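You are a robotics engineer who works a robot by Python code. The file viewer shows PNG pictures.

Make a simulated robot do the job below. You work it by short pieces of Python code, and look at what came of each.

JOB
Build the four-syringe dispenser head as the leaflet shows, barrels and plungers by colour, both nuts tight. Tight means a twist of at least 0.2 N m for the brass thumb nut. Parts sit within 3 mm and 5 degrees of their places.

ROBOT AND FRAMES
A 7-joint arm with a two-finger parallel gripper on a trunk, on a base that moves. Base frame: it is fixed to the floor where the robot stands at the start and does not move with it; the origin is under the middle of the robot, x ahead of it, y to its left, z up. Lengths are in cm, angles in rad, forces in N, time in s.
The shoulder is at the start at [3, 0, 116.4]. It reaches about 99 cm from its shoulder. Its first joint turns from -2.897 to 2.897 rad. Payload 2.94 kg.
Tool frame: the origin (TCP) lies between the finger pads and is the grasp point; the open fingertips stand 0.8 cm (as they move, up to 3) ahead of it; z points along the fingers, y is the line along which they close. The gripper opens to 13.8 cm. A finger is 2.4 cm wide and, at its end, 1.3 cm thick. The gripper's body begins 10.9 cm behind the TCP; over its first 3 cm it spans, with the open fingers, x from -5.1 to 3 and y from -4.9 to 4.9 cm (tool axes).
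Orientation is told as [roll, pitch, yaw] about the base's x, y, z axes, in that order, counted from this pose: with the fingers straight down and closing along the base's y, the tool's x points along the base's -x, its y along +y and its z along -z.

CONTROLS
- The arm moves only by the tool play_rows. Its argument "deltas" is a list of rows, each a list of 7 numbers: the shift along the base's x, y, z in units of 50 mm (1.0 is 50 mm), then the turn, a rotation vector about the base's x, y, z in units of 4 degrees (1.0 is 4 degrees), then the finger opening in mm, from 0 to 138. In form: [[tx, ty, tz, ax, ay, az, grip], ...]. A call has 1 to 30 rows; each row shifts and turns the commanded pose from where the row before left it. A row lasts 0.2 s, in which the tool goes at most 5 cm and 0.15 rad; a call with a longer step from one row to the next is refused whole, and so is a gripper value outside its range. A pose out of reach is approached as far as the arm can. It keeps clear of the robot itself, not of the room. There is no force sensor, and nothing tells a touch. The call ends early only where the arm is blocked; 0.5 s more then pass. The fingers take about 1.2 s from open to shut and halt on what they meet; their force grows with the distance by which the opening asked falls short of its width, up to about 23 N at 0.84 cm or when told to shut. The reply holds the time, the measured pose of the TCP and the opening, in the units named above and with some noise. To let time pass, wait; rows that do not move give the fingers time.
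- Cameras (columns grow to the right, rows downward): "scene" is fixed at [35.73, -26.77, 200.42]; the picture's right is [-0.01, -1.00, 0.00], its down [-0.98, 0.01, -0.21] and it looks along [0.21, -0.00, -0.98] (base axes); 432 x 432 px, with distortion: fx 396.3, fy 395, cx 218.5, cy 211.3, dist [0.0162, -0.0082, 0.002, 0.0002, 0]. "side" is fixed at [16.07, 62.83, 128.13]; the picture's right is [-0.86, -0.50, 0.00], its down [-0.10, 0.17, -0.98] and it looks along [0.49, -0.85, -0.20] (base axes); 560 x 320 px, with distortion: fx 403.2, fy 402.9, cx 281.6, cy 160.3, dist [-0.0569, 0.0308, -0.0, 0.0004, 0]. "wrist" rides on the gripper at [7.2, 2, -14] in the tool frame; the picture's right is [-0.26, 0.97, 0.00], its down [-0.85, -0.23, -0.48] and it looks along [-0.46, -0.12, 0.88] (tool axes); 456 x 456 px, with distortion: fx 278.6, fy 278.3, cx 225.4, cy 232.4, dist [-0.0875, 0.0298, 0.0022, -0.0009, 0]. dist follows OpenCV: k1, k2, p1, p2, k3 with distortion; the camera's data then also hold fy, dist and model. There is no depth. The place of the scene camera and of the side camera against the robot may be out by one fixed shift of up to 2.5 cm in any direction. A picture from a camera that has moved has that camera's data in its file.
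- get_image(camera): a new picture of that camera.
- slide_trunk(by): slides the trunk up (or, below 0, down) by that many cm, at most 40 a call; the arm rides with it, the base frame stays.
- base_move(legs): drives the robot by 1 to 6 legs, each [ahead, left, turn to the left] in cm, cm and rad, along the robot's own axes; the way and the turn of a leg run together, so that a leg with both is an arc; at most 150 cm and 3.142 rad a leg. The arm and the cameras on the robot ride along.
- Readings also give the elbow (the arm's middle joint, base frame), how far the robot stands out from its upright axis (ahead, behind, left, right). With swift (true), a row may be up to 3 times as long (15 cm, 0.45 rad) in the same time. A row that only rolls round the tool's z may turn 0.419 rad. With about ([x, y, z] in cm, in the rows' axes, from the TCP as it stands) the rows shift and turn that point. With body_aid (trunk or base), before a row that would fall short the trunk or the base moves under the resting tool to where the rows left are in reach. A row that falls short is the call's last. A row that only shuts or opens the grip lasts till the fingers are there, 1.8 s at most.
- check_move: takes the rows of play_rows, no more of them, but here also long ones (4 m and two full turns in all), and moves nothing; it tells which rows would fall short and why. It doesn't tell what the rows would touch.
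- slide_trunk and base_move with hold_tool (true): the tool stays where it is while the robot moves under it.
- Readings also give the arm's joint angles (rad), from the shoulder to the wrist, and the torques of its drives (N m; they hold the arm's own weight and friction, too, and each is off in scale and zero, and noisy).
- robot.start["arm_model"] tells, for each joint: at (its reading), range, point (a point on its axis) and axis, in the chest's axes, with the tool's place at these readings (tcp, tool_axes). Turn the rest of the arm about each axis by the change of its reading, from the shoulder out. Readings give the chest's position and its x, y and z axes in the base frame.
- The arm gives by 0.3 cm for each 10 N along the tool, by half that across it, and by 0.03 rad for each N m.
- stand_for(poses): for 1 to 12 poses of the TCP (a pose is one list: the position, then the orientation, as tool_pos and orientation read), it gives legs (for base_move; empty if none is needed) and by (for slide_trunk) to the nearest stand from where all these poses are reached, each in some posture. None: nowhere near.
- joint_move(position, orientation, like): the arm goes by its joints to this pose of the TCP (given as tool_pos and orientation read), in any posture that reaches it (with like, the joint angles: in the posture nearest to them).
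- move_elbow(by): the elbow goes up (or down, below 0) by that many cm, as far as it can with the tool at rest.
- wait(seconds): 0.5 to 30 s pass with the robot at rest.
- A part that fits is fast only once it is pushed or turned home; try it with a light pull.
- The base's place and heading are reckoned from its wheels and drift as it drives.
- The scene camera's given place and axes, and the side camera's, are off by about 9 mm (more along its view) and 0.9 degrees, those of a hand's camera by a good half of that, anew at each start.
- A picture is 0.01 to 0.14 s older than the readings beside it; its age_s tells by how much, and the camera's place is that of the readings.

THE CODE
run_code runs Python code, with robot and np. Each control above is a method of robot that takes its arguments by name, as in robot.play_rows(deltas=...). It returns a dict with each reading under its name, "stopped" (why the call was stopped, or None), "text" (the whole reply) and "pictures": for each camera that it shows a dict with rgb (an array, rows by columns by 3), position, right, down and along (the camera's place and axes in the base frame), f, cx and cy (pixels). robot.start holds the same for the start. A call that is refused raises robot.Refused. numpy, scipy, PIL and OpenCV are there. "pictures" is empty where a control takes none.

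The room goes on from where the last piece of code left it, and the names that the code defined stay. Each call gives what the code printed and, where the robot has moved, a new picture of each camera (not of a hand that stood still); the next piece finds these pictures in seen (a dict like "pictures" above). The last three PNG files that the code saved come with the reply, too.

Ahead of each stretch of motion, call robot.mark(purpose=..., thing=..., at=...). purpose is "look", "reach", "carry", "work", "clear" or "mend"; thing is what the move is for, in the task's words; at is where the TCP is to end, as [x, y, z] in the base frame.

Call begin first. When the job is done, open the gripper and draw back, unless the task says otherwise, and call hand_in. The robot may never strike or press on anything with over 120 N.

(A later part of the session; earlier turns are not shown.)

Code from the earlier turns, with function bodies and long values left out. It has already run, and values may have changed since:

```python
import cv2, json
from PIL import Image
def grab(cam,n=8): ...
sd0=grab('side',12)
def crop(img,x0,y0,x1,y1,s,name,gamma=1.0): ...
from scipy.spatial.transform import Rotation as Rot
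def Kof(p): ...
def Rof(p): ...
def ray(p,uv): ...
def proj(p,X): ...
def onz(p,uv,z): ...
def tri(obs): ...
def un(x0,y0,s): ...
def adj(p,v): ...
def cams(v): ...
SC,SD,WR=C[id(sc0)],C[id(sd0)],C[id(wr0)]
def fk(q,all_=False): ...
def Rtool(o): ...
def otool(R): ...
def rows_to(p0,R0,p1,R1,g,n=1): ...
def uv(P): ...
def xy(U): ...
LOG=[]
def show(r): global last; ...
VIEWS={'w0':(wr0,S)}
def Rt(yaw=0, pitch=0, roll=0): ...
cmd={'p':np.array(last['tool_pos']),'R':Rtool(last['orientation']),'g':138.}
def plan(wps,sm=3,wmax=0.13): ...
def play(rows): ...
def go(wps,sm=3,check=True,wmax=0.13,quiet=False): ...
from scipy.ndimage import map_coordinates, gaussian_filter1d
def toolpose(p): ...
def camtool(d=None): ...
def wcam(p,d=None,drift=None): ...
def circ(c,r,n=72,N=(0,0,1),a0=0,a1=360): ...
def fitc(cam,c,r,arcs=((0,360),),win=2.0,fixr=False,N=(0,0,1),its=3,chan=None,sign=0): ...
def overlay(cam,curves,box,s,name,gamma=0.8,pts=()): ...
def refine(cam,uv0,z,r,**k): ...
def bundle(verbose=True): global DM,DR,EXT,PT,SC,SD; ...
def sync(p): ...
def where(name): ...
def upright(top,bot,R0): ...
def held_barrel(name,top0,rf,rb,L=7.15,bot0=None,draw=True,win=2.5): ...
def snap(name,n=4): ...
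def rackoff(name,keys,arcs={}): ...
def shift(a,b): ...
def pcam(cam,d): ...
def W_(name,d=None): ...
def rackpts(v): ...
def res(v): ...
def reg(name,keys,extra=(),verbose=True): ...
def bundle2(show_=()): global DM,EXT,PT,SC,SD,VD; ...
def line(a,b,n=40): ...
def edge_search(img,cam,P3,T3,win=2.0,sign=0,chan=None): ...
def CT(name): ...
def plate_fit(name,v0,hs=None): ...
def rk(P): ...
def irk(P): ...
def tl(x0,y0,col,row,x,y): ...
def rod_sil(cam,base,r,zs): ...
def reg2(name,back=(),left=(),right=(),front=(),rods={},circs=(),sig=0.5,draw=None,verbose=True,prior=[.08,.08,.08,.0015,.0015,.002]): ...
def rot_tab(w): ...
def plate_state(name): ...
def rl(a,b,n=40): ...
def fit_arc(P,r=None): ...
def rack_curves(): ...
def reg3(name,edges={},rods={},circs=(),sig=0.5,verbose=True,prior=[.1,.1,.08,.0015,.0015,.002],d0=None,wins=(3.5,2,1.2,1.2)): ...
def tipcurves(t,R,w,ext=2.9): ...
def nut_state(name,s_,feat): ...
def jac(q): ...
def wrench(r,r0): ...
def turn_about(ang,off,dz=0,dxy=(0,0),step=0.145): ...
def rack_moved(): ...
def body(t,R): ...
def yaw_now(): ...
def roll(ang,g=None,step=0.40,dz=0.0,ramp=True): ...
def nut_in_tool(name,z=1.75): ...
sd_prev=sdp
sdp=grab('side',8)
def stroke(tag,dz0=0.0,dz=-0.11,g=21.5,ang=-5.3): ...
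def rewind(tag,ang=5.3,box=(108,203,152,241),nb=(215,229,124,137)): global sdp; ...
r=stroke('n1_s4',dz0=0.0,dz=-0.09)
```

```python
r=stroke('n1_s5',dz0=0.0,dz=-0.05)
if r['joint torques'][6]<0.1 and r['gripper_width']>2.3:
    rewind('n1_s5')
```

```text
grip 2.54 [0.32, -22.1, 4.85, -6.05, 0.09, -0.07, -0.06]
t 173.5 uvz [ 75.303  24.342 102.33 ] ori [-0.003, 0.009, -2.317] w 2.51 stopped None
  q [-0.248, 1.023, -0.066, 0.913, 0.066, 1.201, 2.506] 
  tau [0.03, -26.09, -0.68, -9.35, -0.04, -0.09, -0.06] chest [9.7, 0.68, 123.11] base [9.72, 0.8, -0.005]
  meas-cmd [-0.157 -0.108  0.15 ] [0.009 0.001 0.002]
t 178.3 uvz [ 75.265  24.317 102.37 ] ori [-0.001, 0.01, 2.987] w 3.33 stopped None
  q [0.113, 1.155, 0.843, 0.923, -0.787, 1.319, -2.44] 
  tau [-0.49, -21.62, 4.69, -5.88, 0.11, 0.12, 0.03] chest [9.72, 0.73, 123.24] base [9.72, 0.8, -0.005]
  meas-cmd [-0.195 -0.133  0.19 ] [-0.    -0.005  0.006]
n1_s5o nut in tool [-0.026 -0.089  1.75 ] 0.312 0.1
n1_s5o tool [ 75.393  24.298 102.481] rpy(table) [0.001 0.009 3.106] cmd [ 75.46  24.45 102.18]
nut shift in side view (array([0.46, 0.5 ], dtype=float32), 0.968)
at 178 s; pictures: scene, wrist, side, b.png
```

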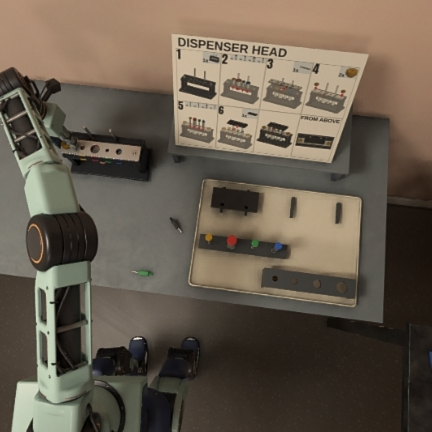

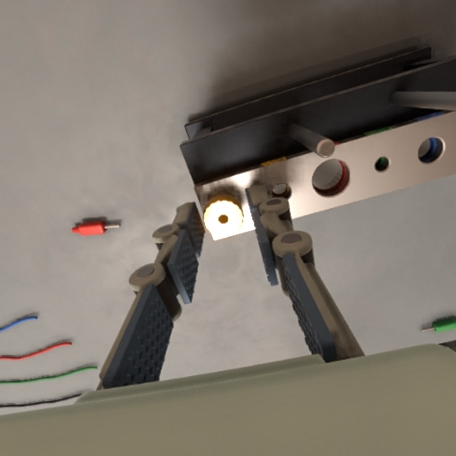

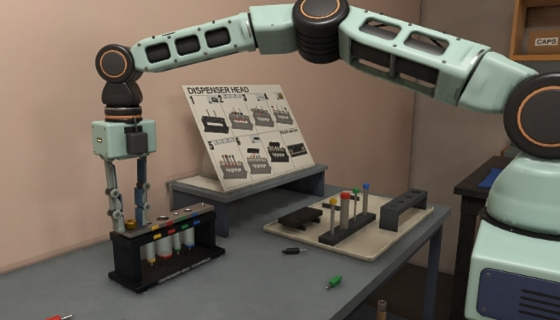

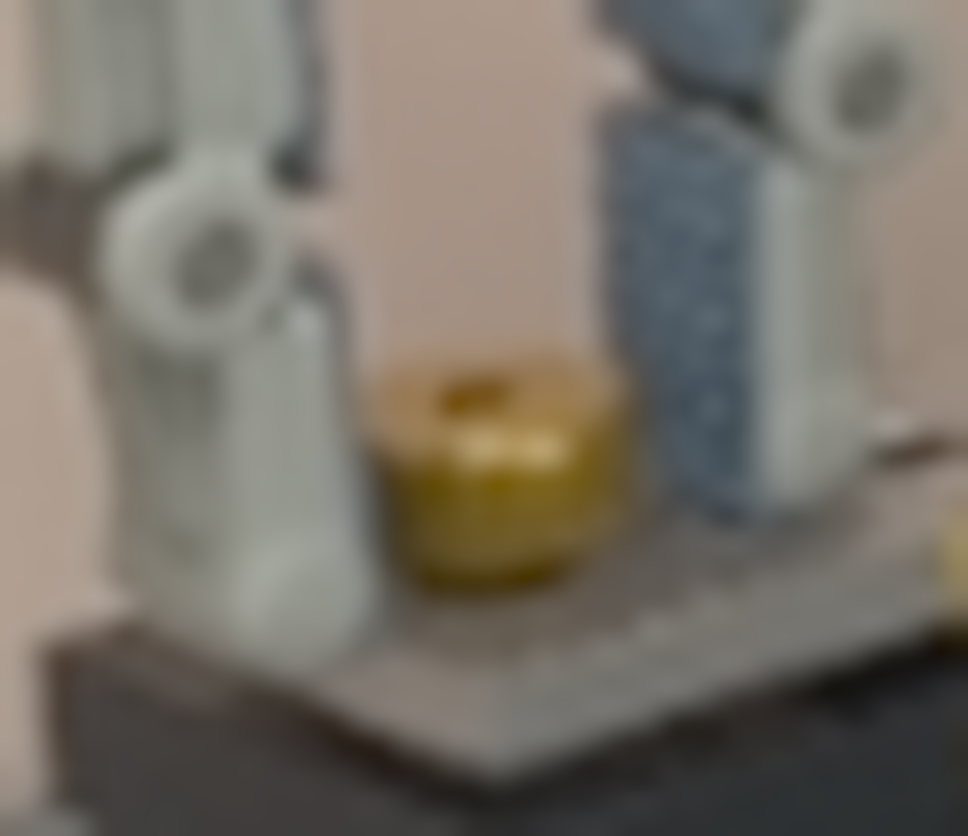

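```python
def nut_angle(name,z=1.75):
    """phase of the knurl's ribs in the hand's frame (for telling slip)"""
    ct=CT(name); c2,_,_,_=fitc(ct,[0,0,z],0.33,win=4); a=np.radians(np.arange(120,241,1.5)); rs=np.arange(1.05,1.5,0.01)
    P=np.array([[c2+[r_*np.cos(x),r_*np.sin(x),0] for r_ in rs] for x in a]); q=proj(ct,P.reshape(-1,3)).reshape(len(a),len(rs),2)
    prof=np.stack([map_coordinates(ct['f32'][...,k],[q[...,1],q[...,0]],order=3) for k in range(3)],-1)
    g=np.linalg.norm(gaussian_filter1d(prof,2.5,axis=1,order=1),axis=-1); rr=rs[g.argmax(1)]; rr=rr-np.polyval(np.polyfit(a,rr,2),a)
    return {n:(round(abs(np.mean(rr*np.exp(1j*n*a))),4),int(np.degrees(np.angle(np.mean(rr*np.exp(1j*n*a)))))) for n in (14,16,18)}
U=uv(cmd['p'])
go([(U+[0,0.05,0],None,27,1),(None,None,21.5,1),(None,None,21.5,1)],sm=1,quiet=True); print(last['gripper_width'],last['joint torques'])
tot=0
for i in range(4):
    r=roll(-1.3,step=0.33,ramp=False); tot+=1.3; snap(f'n1_s6_{i}',2); print(nut_angle(f'n1_s6_{i}'))
    if r['joint torques'][6]>0.1: break
print(tot)
```

```text
2.55 [-0.32, -22.35, 5.11, -5.24, 0.18, -0.13, -0.07]
t 180.6 uvz [ 75.243  24.335 102.33 ] ori [-0.007, 0.005, 1.684] w 2.55 stopped None
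  q [0.044, 1.107, 0.651, 0.911, -0.607, 1.274, -1.204] 
  tau [0.14, -22.23, 2.92, -6.63, -0.27, 0.4, 0.06] chest [9.74, 0.75, 123.27] base [9.73, 0.81, -0.005]
  meas-cmd [-0.217 -0.165  0.15 ] [-0.004 -0.003  0.003]
{14: (np.float64(0.001), -133), 16: (np.float64(0.009), 124), 18: (np.float64(0.0089), 29)}
t 181.8 uvz [ 75.269  24.288 102.33 ] ori [-0.005, 0.006, 0.384] w 2.55 stopped None
  q [-0.054, 1.068, 0.407, 0.892, -0.38, 1.246, 0.002] 
  tau [-0.8, -23.31, 2.96, -7.43, 0.45, 0.17, 0.07] chest [9.75, 0.73, 123.27] base [9.72, 0.8, -0.005]
  meas-cmd [-0.191 -0.212  0.15 ] [-0.006  0.009  0.003]
{14: (np.float64(0.0268), -32), 16: (np.float64(0.0146), -51), 18: (np.float64(0.0107), -82)}
t 183.4 uvz [ 75.213  24.331 102.29 ] ori [0.0, 0.002, -0.917] w 2.61 stopped None
  q [-0.138, 1.038, 0.195, 0.901, -0.178, 1.216, 1.216] 
  tau [0.25, -22.85, 0.85, -8.5, -0.14, -0.03, -0.09] chest [9.61, 0.59, 123.19] base [9.72, 0.81, -0.005]
  meas-cmd [-0.247 -0.169  0.11 ] [0.002 0.006 0.002]
{14: (np.float64(0.0094), -96), 16: (np.float64(0.0082), -112), 18: (np.float64(0.0064), -16)}
t 184.9 uvz [ 75.379  24.291 102.41 ] ori [0.003, 0.005, -2.218] w 2.57 stopped None
  q [-0.248, 1.025, -0.065, 0.913, 0.065, 1.197, 2.409] 
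  tau [-0.02, -22.2, -1.25, -8.28, 0.08, -0.02, 0.15] chest [9.62, 0.59, 123.19] base [9.72, 0.81, -0.005]
  meas-cmd [-0.081 -0.209  0.23 ] [ 0.003 -0.     0.001]
{14: (np.float64(0.0049), 126), 16: (np.float64(0.0038), -17), 18: (np.float64(0.0102), 8)}
5.2
at 185 s; pictures: scene, wrist, side
```

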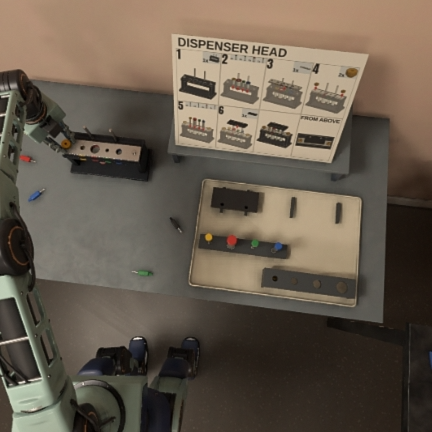

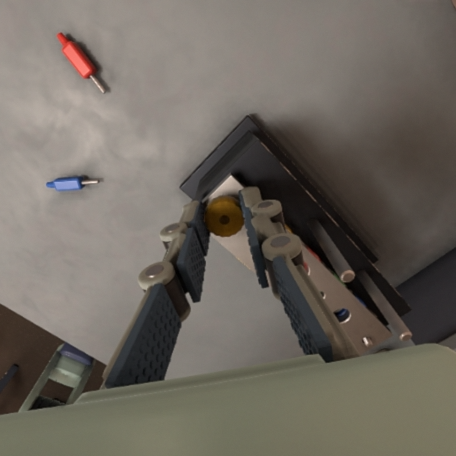

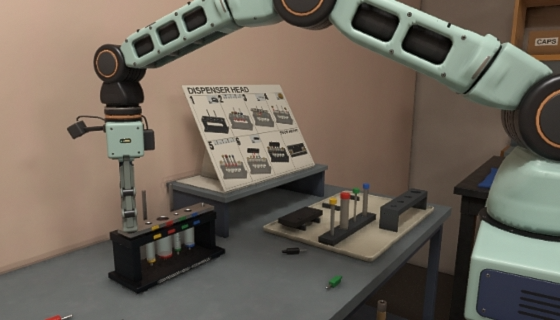

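```python
ims=[]
for k in ('n1_s5a','n1_s5b','n1_s6_0','n1_s6_1','n1_s6_2','n1_s6_3'):
    crop(VIEWS[k][0],198,190,252,244,7.2,'a.png',0.7); im=np.array(Image.open('a.png')); cv2.putText(im,k,(4,16),0,0.6,(0,255,0)); ims.append(im)
Image.fromarray(np.vstack([np.hstack(ims[:3]),np.hstack(ims[3:])])).save('a.png')
print([ (round(r_['time'],1),r_['joint torques'][6]) for r_ in LOG])
```

```text
[(1.4, -0.03), (3.0, 0.0), (6.2, -0.05), (7.9, 0.02), (9.1, 0.01), (15.4, -0.04), (17.0, -0.1), (18.9, -0.01), (20.8, -0.01), (21.5, -0.01), (27.3, -0.02), (28.6, 0.03), (30.0, 0.01), (36.3, -0.03), (37.5, 0.02), (38.5, 0.05), (39.9, -0.04), (41.7, 0.01), (42.4, 0.0), (48.0, 0.04), (49.2, 0.0), (50.5, 0.02), (56.7, -0.02), (57.9, -0.05), (59.5, -0.02), (61.4, 0.01), (62.1, -0.02), (66.9, -0.06), (68.1, -0.01), (69.7, 0.0), (74.6, -0.06), (75.8, -0.03), (77.4, 0.06), (79.3, -0.03), (80.1, -0.02), (85.3, 0.03), (86.9, -0.01), (88.5, -0.05), (91.0, -0.01), (97.2, -0.03), (98.9, 0.05), (99.9, -0.02), (101.3, -0.02), (102.3, 0.01), (103.1, 0.0), (109.1, 0.03), (110.8, 0.07), (112.4, 0.0), (115.2, -0.04), (116.9, 0.02), (122.7, 0.01), (123.8, 0.04), (125.6, -0.01), (126.1, 0.02), (130.8, 0.02), (134.5, 0.01), (135.2, 0.04), (137.1, 0.0), (140.8, 0.0), (141.9, -0.03), (145.9, -0.14), (147.4, -0.01), (150.8, 0.04), (151.7, 0.0), (155.4, 0.02), (156.2, -0.02), (159.6, 0.05), (160.8, -0.01), (164.4, 0.03), (164.9, -0.04), (168.4, 0.05), (169.4, -0.06), (173.5, -0.06), (174.8, -0.01), (178.3, 0.03), (179.4, -0.07), (180.6, 0.06), (181.8, 0.07), (183.4, -0.09), (184.9, 0.15)]
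at 185 s; pictures: a.png
```

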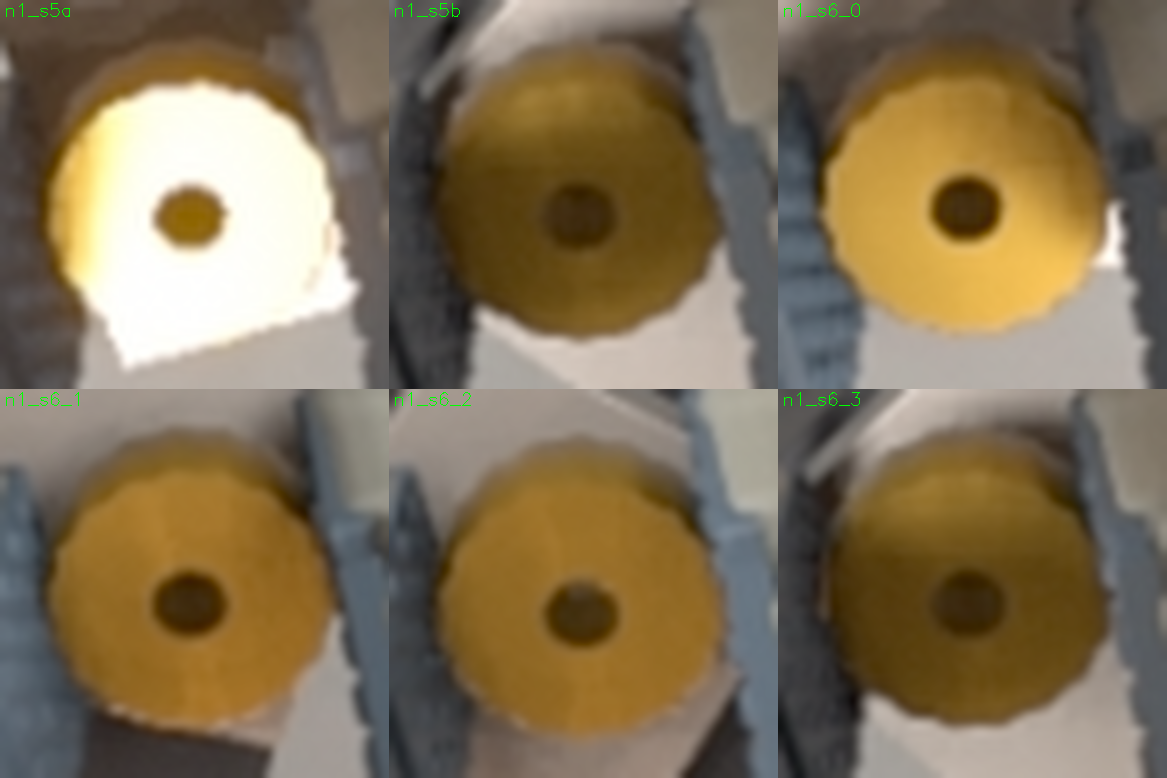

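```python
def ribs(names):
    ims=[]
    for k in names:
        crop(VIEWS[k][0],198,190,252,244,7.2,'a.png',0.7); im=np.array(Image.open('a.png')); cv2.putText(im,k,(4,16),0,0.6,(0,255,0)); ims.append(im)
    while len(ims)%3: ims.append(ims[0]*0)
    Image.fromarray(np.vstack([np.hstack(ims[i:i+3]) for i in range(0,len(ims),3)])).save('a.png')
nm=['n1_s6_3']
for i in range(3):
    r=roll(-0.15,g=17,ramp=False); snap(f'n1_f{i}',2); nm.append(f'n1_f{i}')
    if r['joint torques'][6]>0.3: break
ribs(nm)
```

```text
t 185.6 uvz [ 75.282  24.259 102.4  ] ori [0.0, 0.006, -2.361] w 2.61 stopped None
  q [-0.246, 1.026, -0.061, 0.913, 0.059, 1.201, 2.553] 
  tau [0.73, -24.67, -1.25, -9.34, -0.07, -0.75, 0.18] chest [9.61, 0.73, 123.18] base [9.72, 0.8, -0.005]
  meas-cmd [-0.178 -0.241  0.22 ] [0.005 0.001 0.008]
t 186.8 uvz [ 75.299  24.291 102.39 ] ori [-0.003, 0.006, -2.516] w 2.61 stopped None
  q [-0.26, 1.028, -0.093, 0.913, 0.089, 1.201, 2.695] 
  tau [-0.11, -26.21, -1.2, -9.29, -0.04, -0.16, 0.1] chest [9.66, 0.74, 123.18] base [9.72, 0.8, -0.005]
  meas-cmd [-0.161 -0.209  0.21 ] [0.007 0.002 0.003]
t 187.4 uvz [ 75.261  24.357 102.35 ] ori [-0.001, 0.008, -2.668] w 2.56 stopped None
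  q [-0.274, 1.025, -0.124, 0.92, 0.115, 1.196, 2.834] 
  tau [-0.03, -25.53, -1.92, -9.74, -0.14, -0.2, 0.04] chest [9.69, 0.84, 123.15] base [9.72, 0.81, -0.005]
  meas-cmd [-0.199 -0.143  0.17 ] [ 0.005 -0.002  0.001]
at 187 s; pictures: scene, wrist, side, a.png
```

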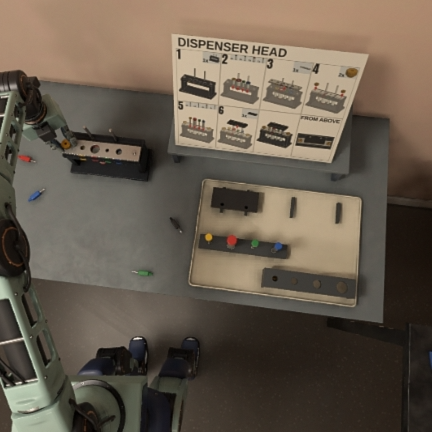

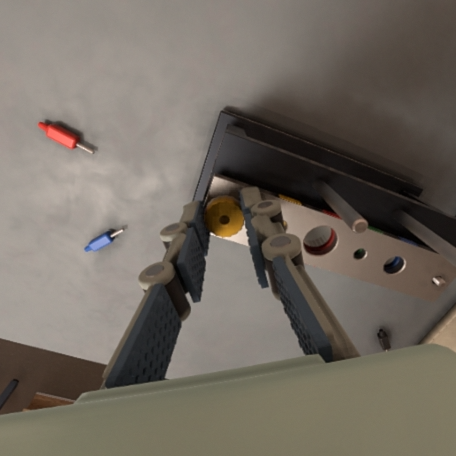

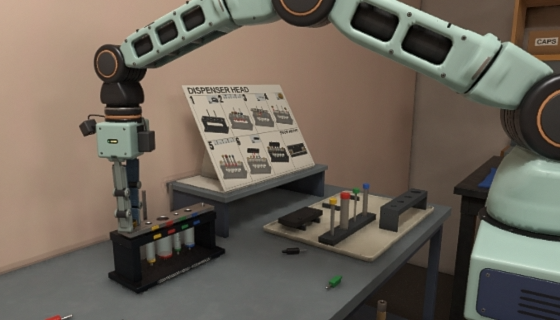

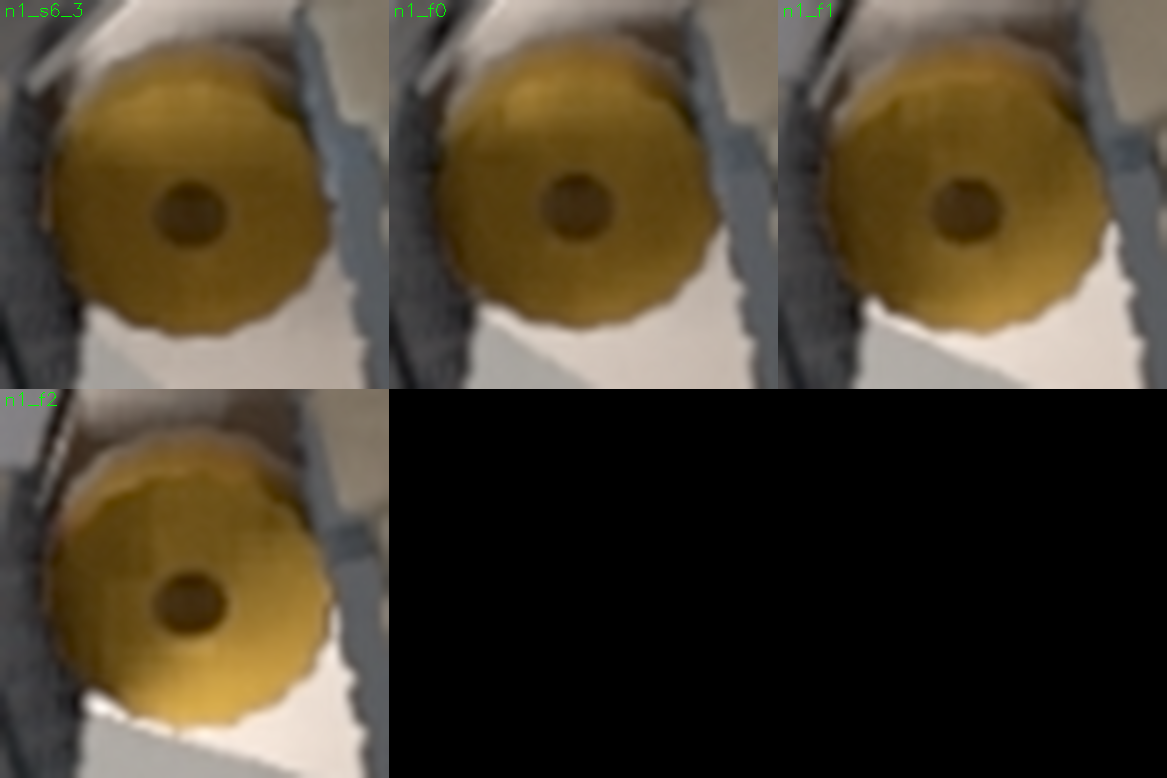

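```python
def unwrap(name,z=1.75,a0=100,a1=260):
    ct=CT(name); c2,_,_,_=fitc(ct,[0,0,z],0.33,win=4); a=np.radians(np.arange(a0,a1,0.2)); rs=np.arange(1.1,1.45,0.005)
    P=c2+np.stack([np.outer(rs,np.cos(a)),np.outer(rs,np.sin(a)),np.zeros((len(rs),len(a)))],-1); q=proj(ct,P.reshape(-1,3)).reshape(len(rs),len(a),2)
    im=np.stack([map_coordinates(ct['f32'][...,k],[q[...,1],q[...,0]],order=3) for k in range(3)],-1)
    return im,a,rs
def ribview(names,name='a.png',**k):
    rows=[]
    for n_ in names:
        im,a,rs=unwrap(n_,**k); im=np.ascontiguousarray((255*(np.clip(im,0,255)/255)**.7).astype(np.uint8))
        im=cv2.resize(im,None,fx=1.4,fy=1.3); cv2.putText(im,f"{n_} yaw {np.degrees(otool(toolpose(VIEWS[n_][0])[1])[2]):.1f}",(4,14),0,0.5,(0,255,0))
        for d in range(0,160,20): cv2.line(im,(int(d*7),0),(int(d*7),8),(255,255,255))
        rows.append(im)
    Image.fromarray(np.vstack(rows)).save(name)
ribview(['n1_b','n1_s4b','n1_s5b','n1_s6_0','n1_s6_1','n1_s6_2','n1_s6_3','n1_f0','n1_f1','n1_f2'])
```

```text
at 187 s; pictures: a.png
```

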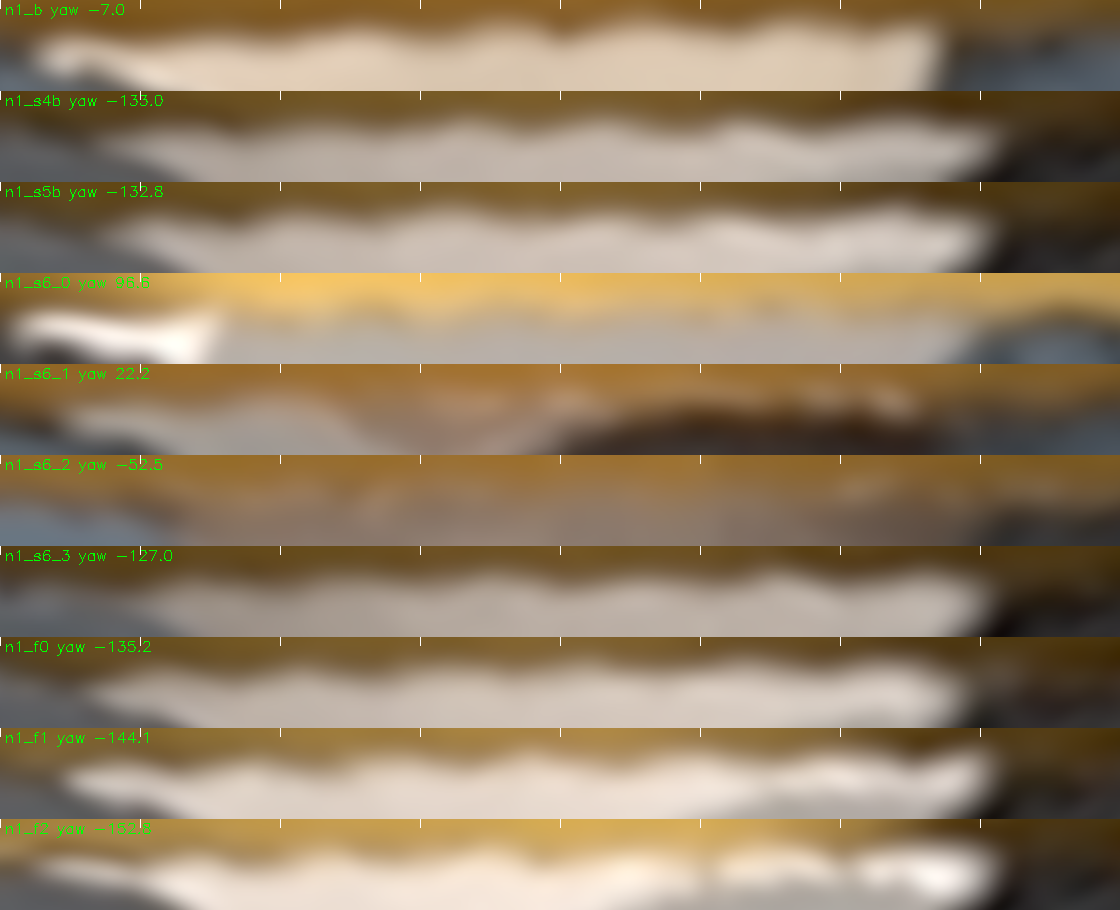

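```python
nm=['n1_f2']
for i in range(3):
    r=roll(-0.015,g=10,ramp=False); snap(f'n1_g{i}',3); nm.append(f'n1_g{i}')
    if r['joint torques'][6]>0.35: break
ribview(nm)
```

```text
t 187.8 uvz [ 75.261  24.357 102.35 ] ori [0.001, 0.007, -2.681] w 2.56 stopped None
  q [-0.276, 1.028, -0.127, 0.915, 0.119, 1.199, 2.847] 
  tau [-0.09, -26.07, -1.49, -10.3, 0.15, -0.1, 0.11] chest [9.68, 0.84, 123.15] base [9.72, 0.8, -0.005]
  meas-cmd [-0.199 -0.143  0.17 ] [ 0.003 -0.002  0.003]
t 188.2 uvz [ 75.279  24.369 102.35 ] ori [-0.001, 0.006, -2.695] w 2.52 stopped None
  q [-0.278, 1.03, -0.129, 0.909, 0.12, 1.203, 2.861] 
  tau [0.13, -24.3, -1.67, -9.56, 0.18, -0.11, 0.1] chest [9.66, 0.83, 123.16] base [9.72, 0.8, -0.005]
  meas-cmd [-0.181 -0.131  0.17 ] [ 0.004 -0.     0.004]
t 188.6 uvz [ 75.288  24.381 102.35 ] ori [-0.001, 0.005, -2.707] w 2.52 stopped None
  q [-0.278, 1.031, -0.133, 0.908, 0.124, 1.204, 2.873] 
  tau [0.27, -23.93, -1.45, -9.34, 0.13, 0.0, 0.2] chest [9.66, 0.83, 123.15] base [9.72, 0.8, -0.005]
  meas-cmd [-0.172 -0.119  0.17 ] [0.004 0.001 0.007]
at 189 s; pictures: scene, wrist, side, a.png
```

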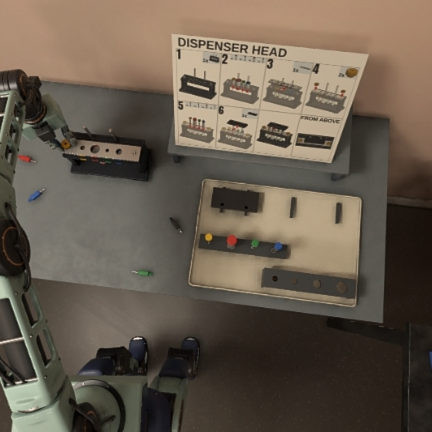

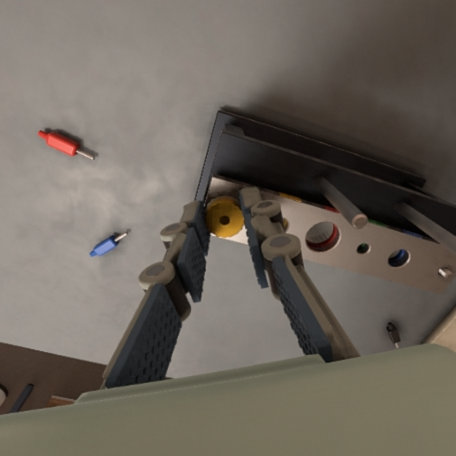

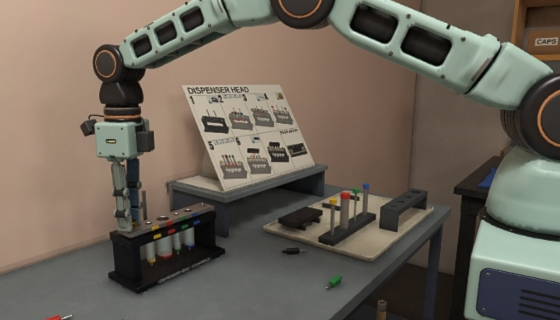

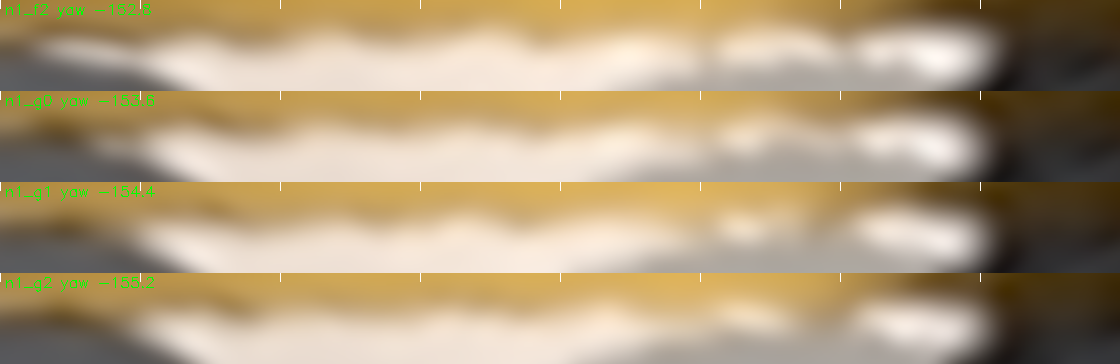

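```python
sd_s5=sdp
go([(None,None,34,1)],sm=1,quiet=True); snap('n1_o7a',3)
r=roll(2.6); snap('n1_o7',3); nut_in_tool('n1_o7'); where('n1_o7')
sdp=grab('side',12); cs=dict(SD,f32=sdp['f32'])
print('nut shift in side view',shift(sd_s5['f32'][217:231,125:137],sdp['f32'][217:231,125:137]))
overlay(cs,[circ(rk([0,9.137,1.3]),0.75,24),circ(rk([0,9.137,2.7]),1.28,30)],(108,203,152,241),22,'b.png',0.6)
ribview(['n1_g2','n1_o7a','n1_o7'])
crop(VIEWS['n1_o7'][0],170,160,290,270,8,'c.png',0.7)
```

```text
t 191.8 uvz [ 75.289  24.371 102.39 ] ori [0.0, 0.004, -0.109] w 3.46 stopped None
  q [-0.075, 1.059, 0.351, 0.888, -0.321, 1.241, 0.468] 
  tau [-0.17, -22.16, 1.82, -7.97, 0.19, 0.11, 0.03] chest [9.55, 0.67, 123.17] base [9.72, 0.8, -0.005]
  meas-cmd [-0.171 -0.129  0.21 ] [0.001 0.009 0.005]
n1_o7 nut in tool [-0.041 -0.052  1.75 ] 0.324 0.02
n1_o7 tool [ 75.438  24.245 102.407] rpy(table) [-0.     0.002  0.01 ] cmd [ 75.46  24.5  102.18]
nut shift in side view (array([-0.42,  0.13], dtype=float32), 0.941)
at 192 s; pictures: scene, wrist, side, b.png, a.png, c.png
```

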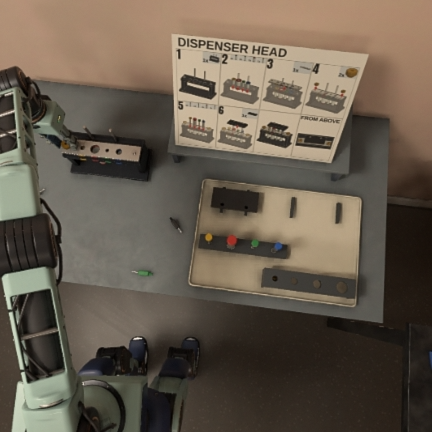

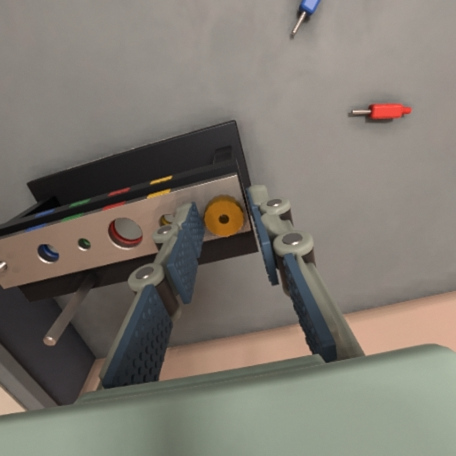

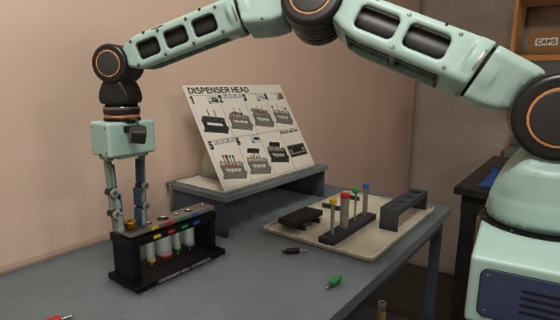

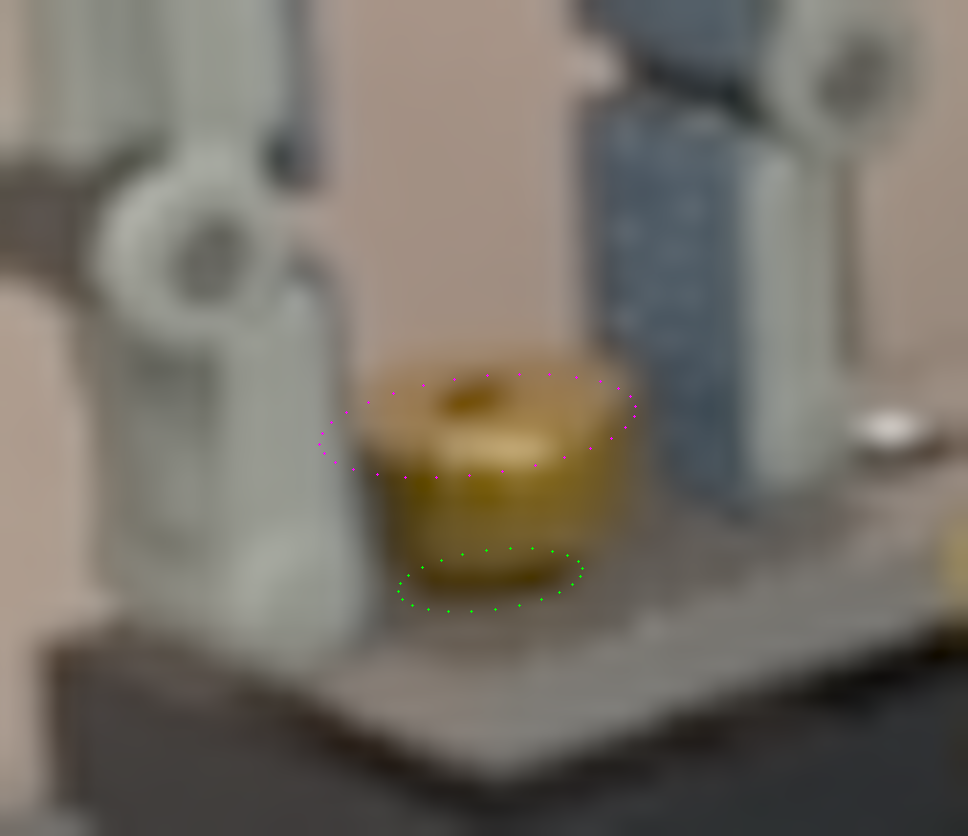

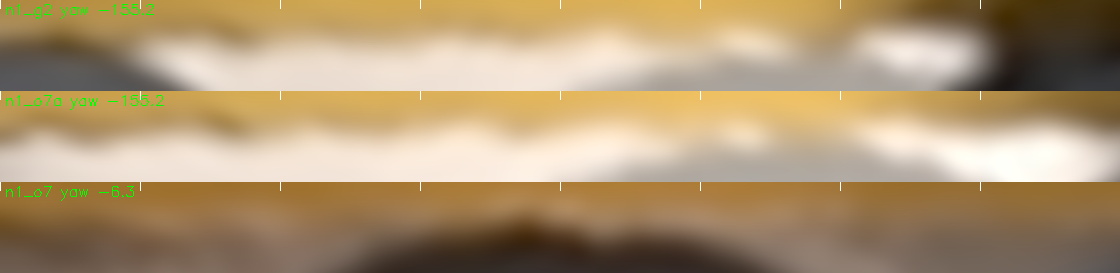

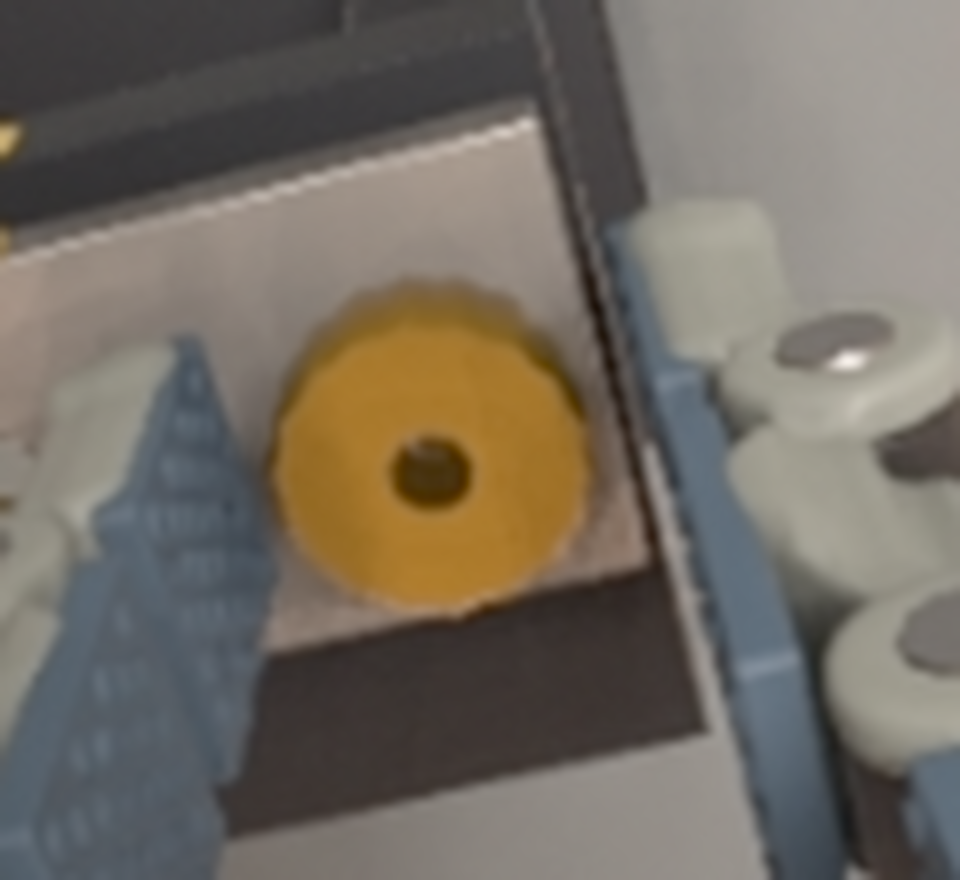

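```python
U=uv(cmd['p'])
go([(U+[0.02,-0.03,0],None,27,1),(None,None,0,1),(None,None,0,1)],sm=1,quiet=True); print(last['gripper_width'],last['joint torques'])
snap('n1_h',3); nm=['n1_h']
def step_turn(a):
    ax=-cmd['R'][:,2]; r=robot.play_rows(deltas=[[0,0,0,*(ax*a/np.radians(4)).tolist(),float(cmd['g'])]]); cmd['R']=Rot.from_rotvec(ax*a).as_matrix()@cmd['R']
    globals()['last']=r; LOG.append(r); print(r['time'],'w',r['gripper_width'],'tau',r['joint torques'],'lag',Rot.from_matrix(Rtool(r['orientation'])@cmd['R'].T).as_rotvec()[2].round(3),r['stopped']); return r
for i in range(7):
    r=step_turn(-0.05); snap(f'n1_h{i}',2); nm.append(f'n1_h{i}')
    if r['joint torques'][6]>0.4: break
ribview(nm,a0=-80,a1=80)
```

```text
2.53 [0.24, -22.17, 1.96, -7.85, 0.15, 0.0, -0.04]
193.4 w 2.53 tau [-0.3, -22.97, 1.94, -7.82, 0.32, 0.02, 0.17] lag 0.011 None
193.9 w 2.53 tau [0.0, -23.07, 1.68, -7.65, 0.19, 0.0, 0.24] lag 0.008 None
194.4 w 2.53 tau [-0.02, -23.04, 1.2, -7.67, 0.16, 0.05, 0.27] lag 0.013 None
194.9 w 2.53 tau [-0.03, -23.12, 1.2, -7.63, 0.2, 0.01, 0.3] lag 0.009 None
195.3 w 2.56 tau [-0.06, -23.08, 1.38, -7.72, 0.25, -0.04, 0.29] lag 0.017 None
195.7 w 2.56 tau [-0.04, -22.92, 1.32, -7.46, 0.22, 0.01, 0.23] lag 0.012 None
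196.9 w 2.56 tau [0.09, -25.83, 2.17, -9.03, 0.26, -0.16, 0.14] lag 0.003 None
at 197 s; pictures: scene, wrist, side, a.png
```

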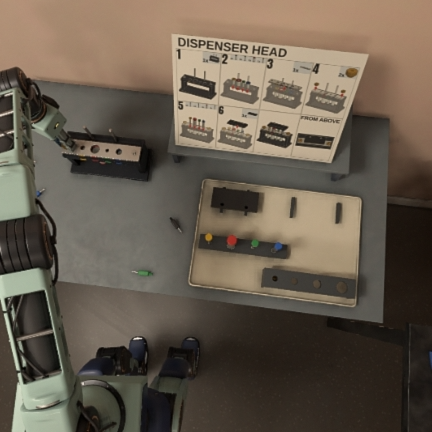

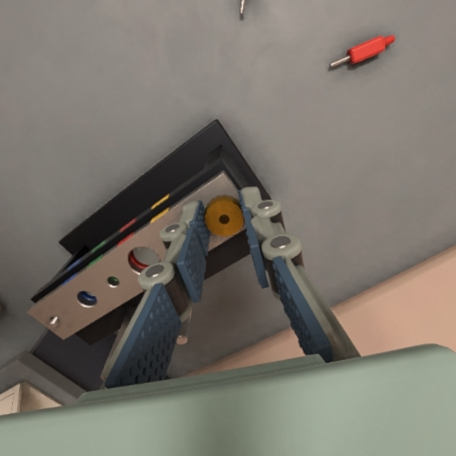

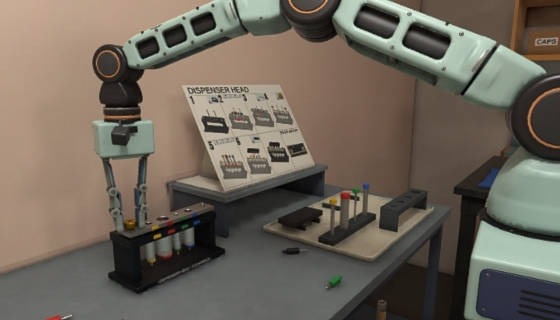

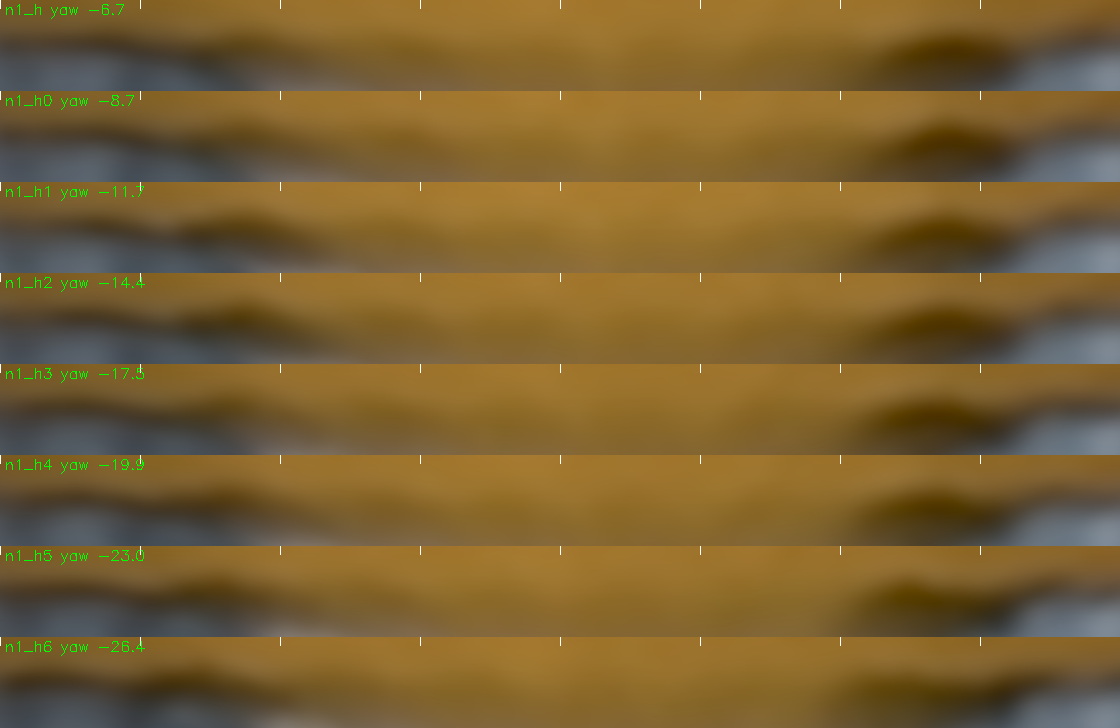

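```python
robot.mark(purpose='clear',thing='brass thumb nut',at=(cmd['p']+[0,0,5]).tolist())
go([(None,None,34,1)],sm=1,quiet=True); snap('n1_done',3)
def onplane(cam,u_,ax,val,table=True):
    o,d=ray(cam,u_)
    if table: o,d=uv(o),uv(d)
    return o+d*(val-o[ax])/d[ax]
crop(VIEWS['n1_pre'][0],0,40,260,280,4.5,'a.png',0.7)
crop(VIEWS['n1_done'][0],120,170,330,400,5,'b.png',0.7)
crop(sd0,335,195,440,268,11,'c.png',0.7)
```

```text
at 198 s; pictures: scene, wrist, side, a.png, b.png, c.png
```

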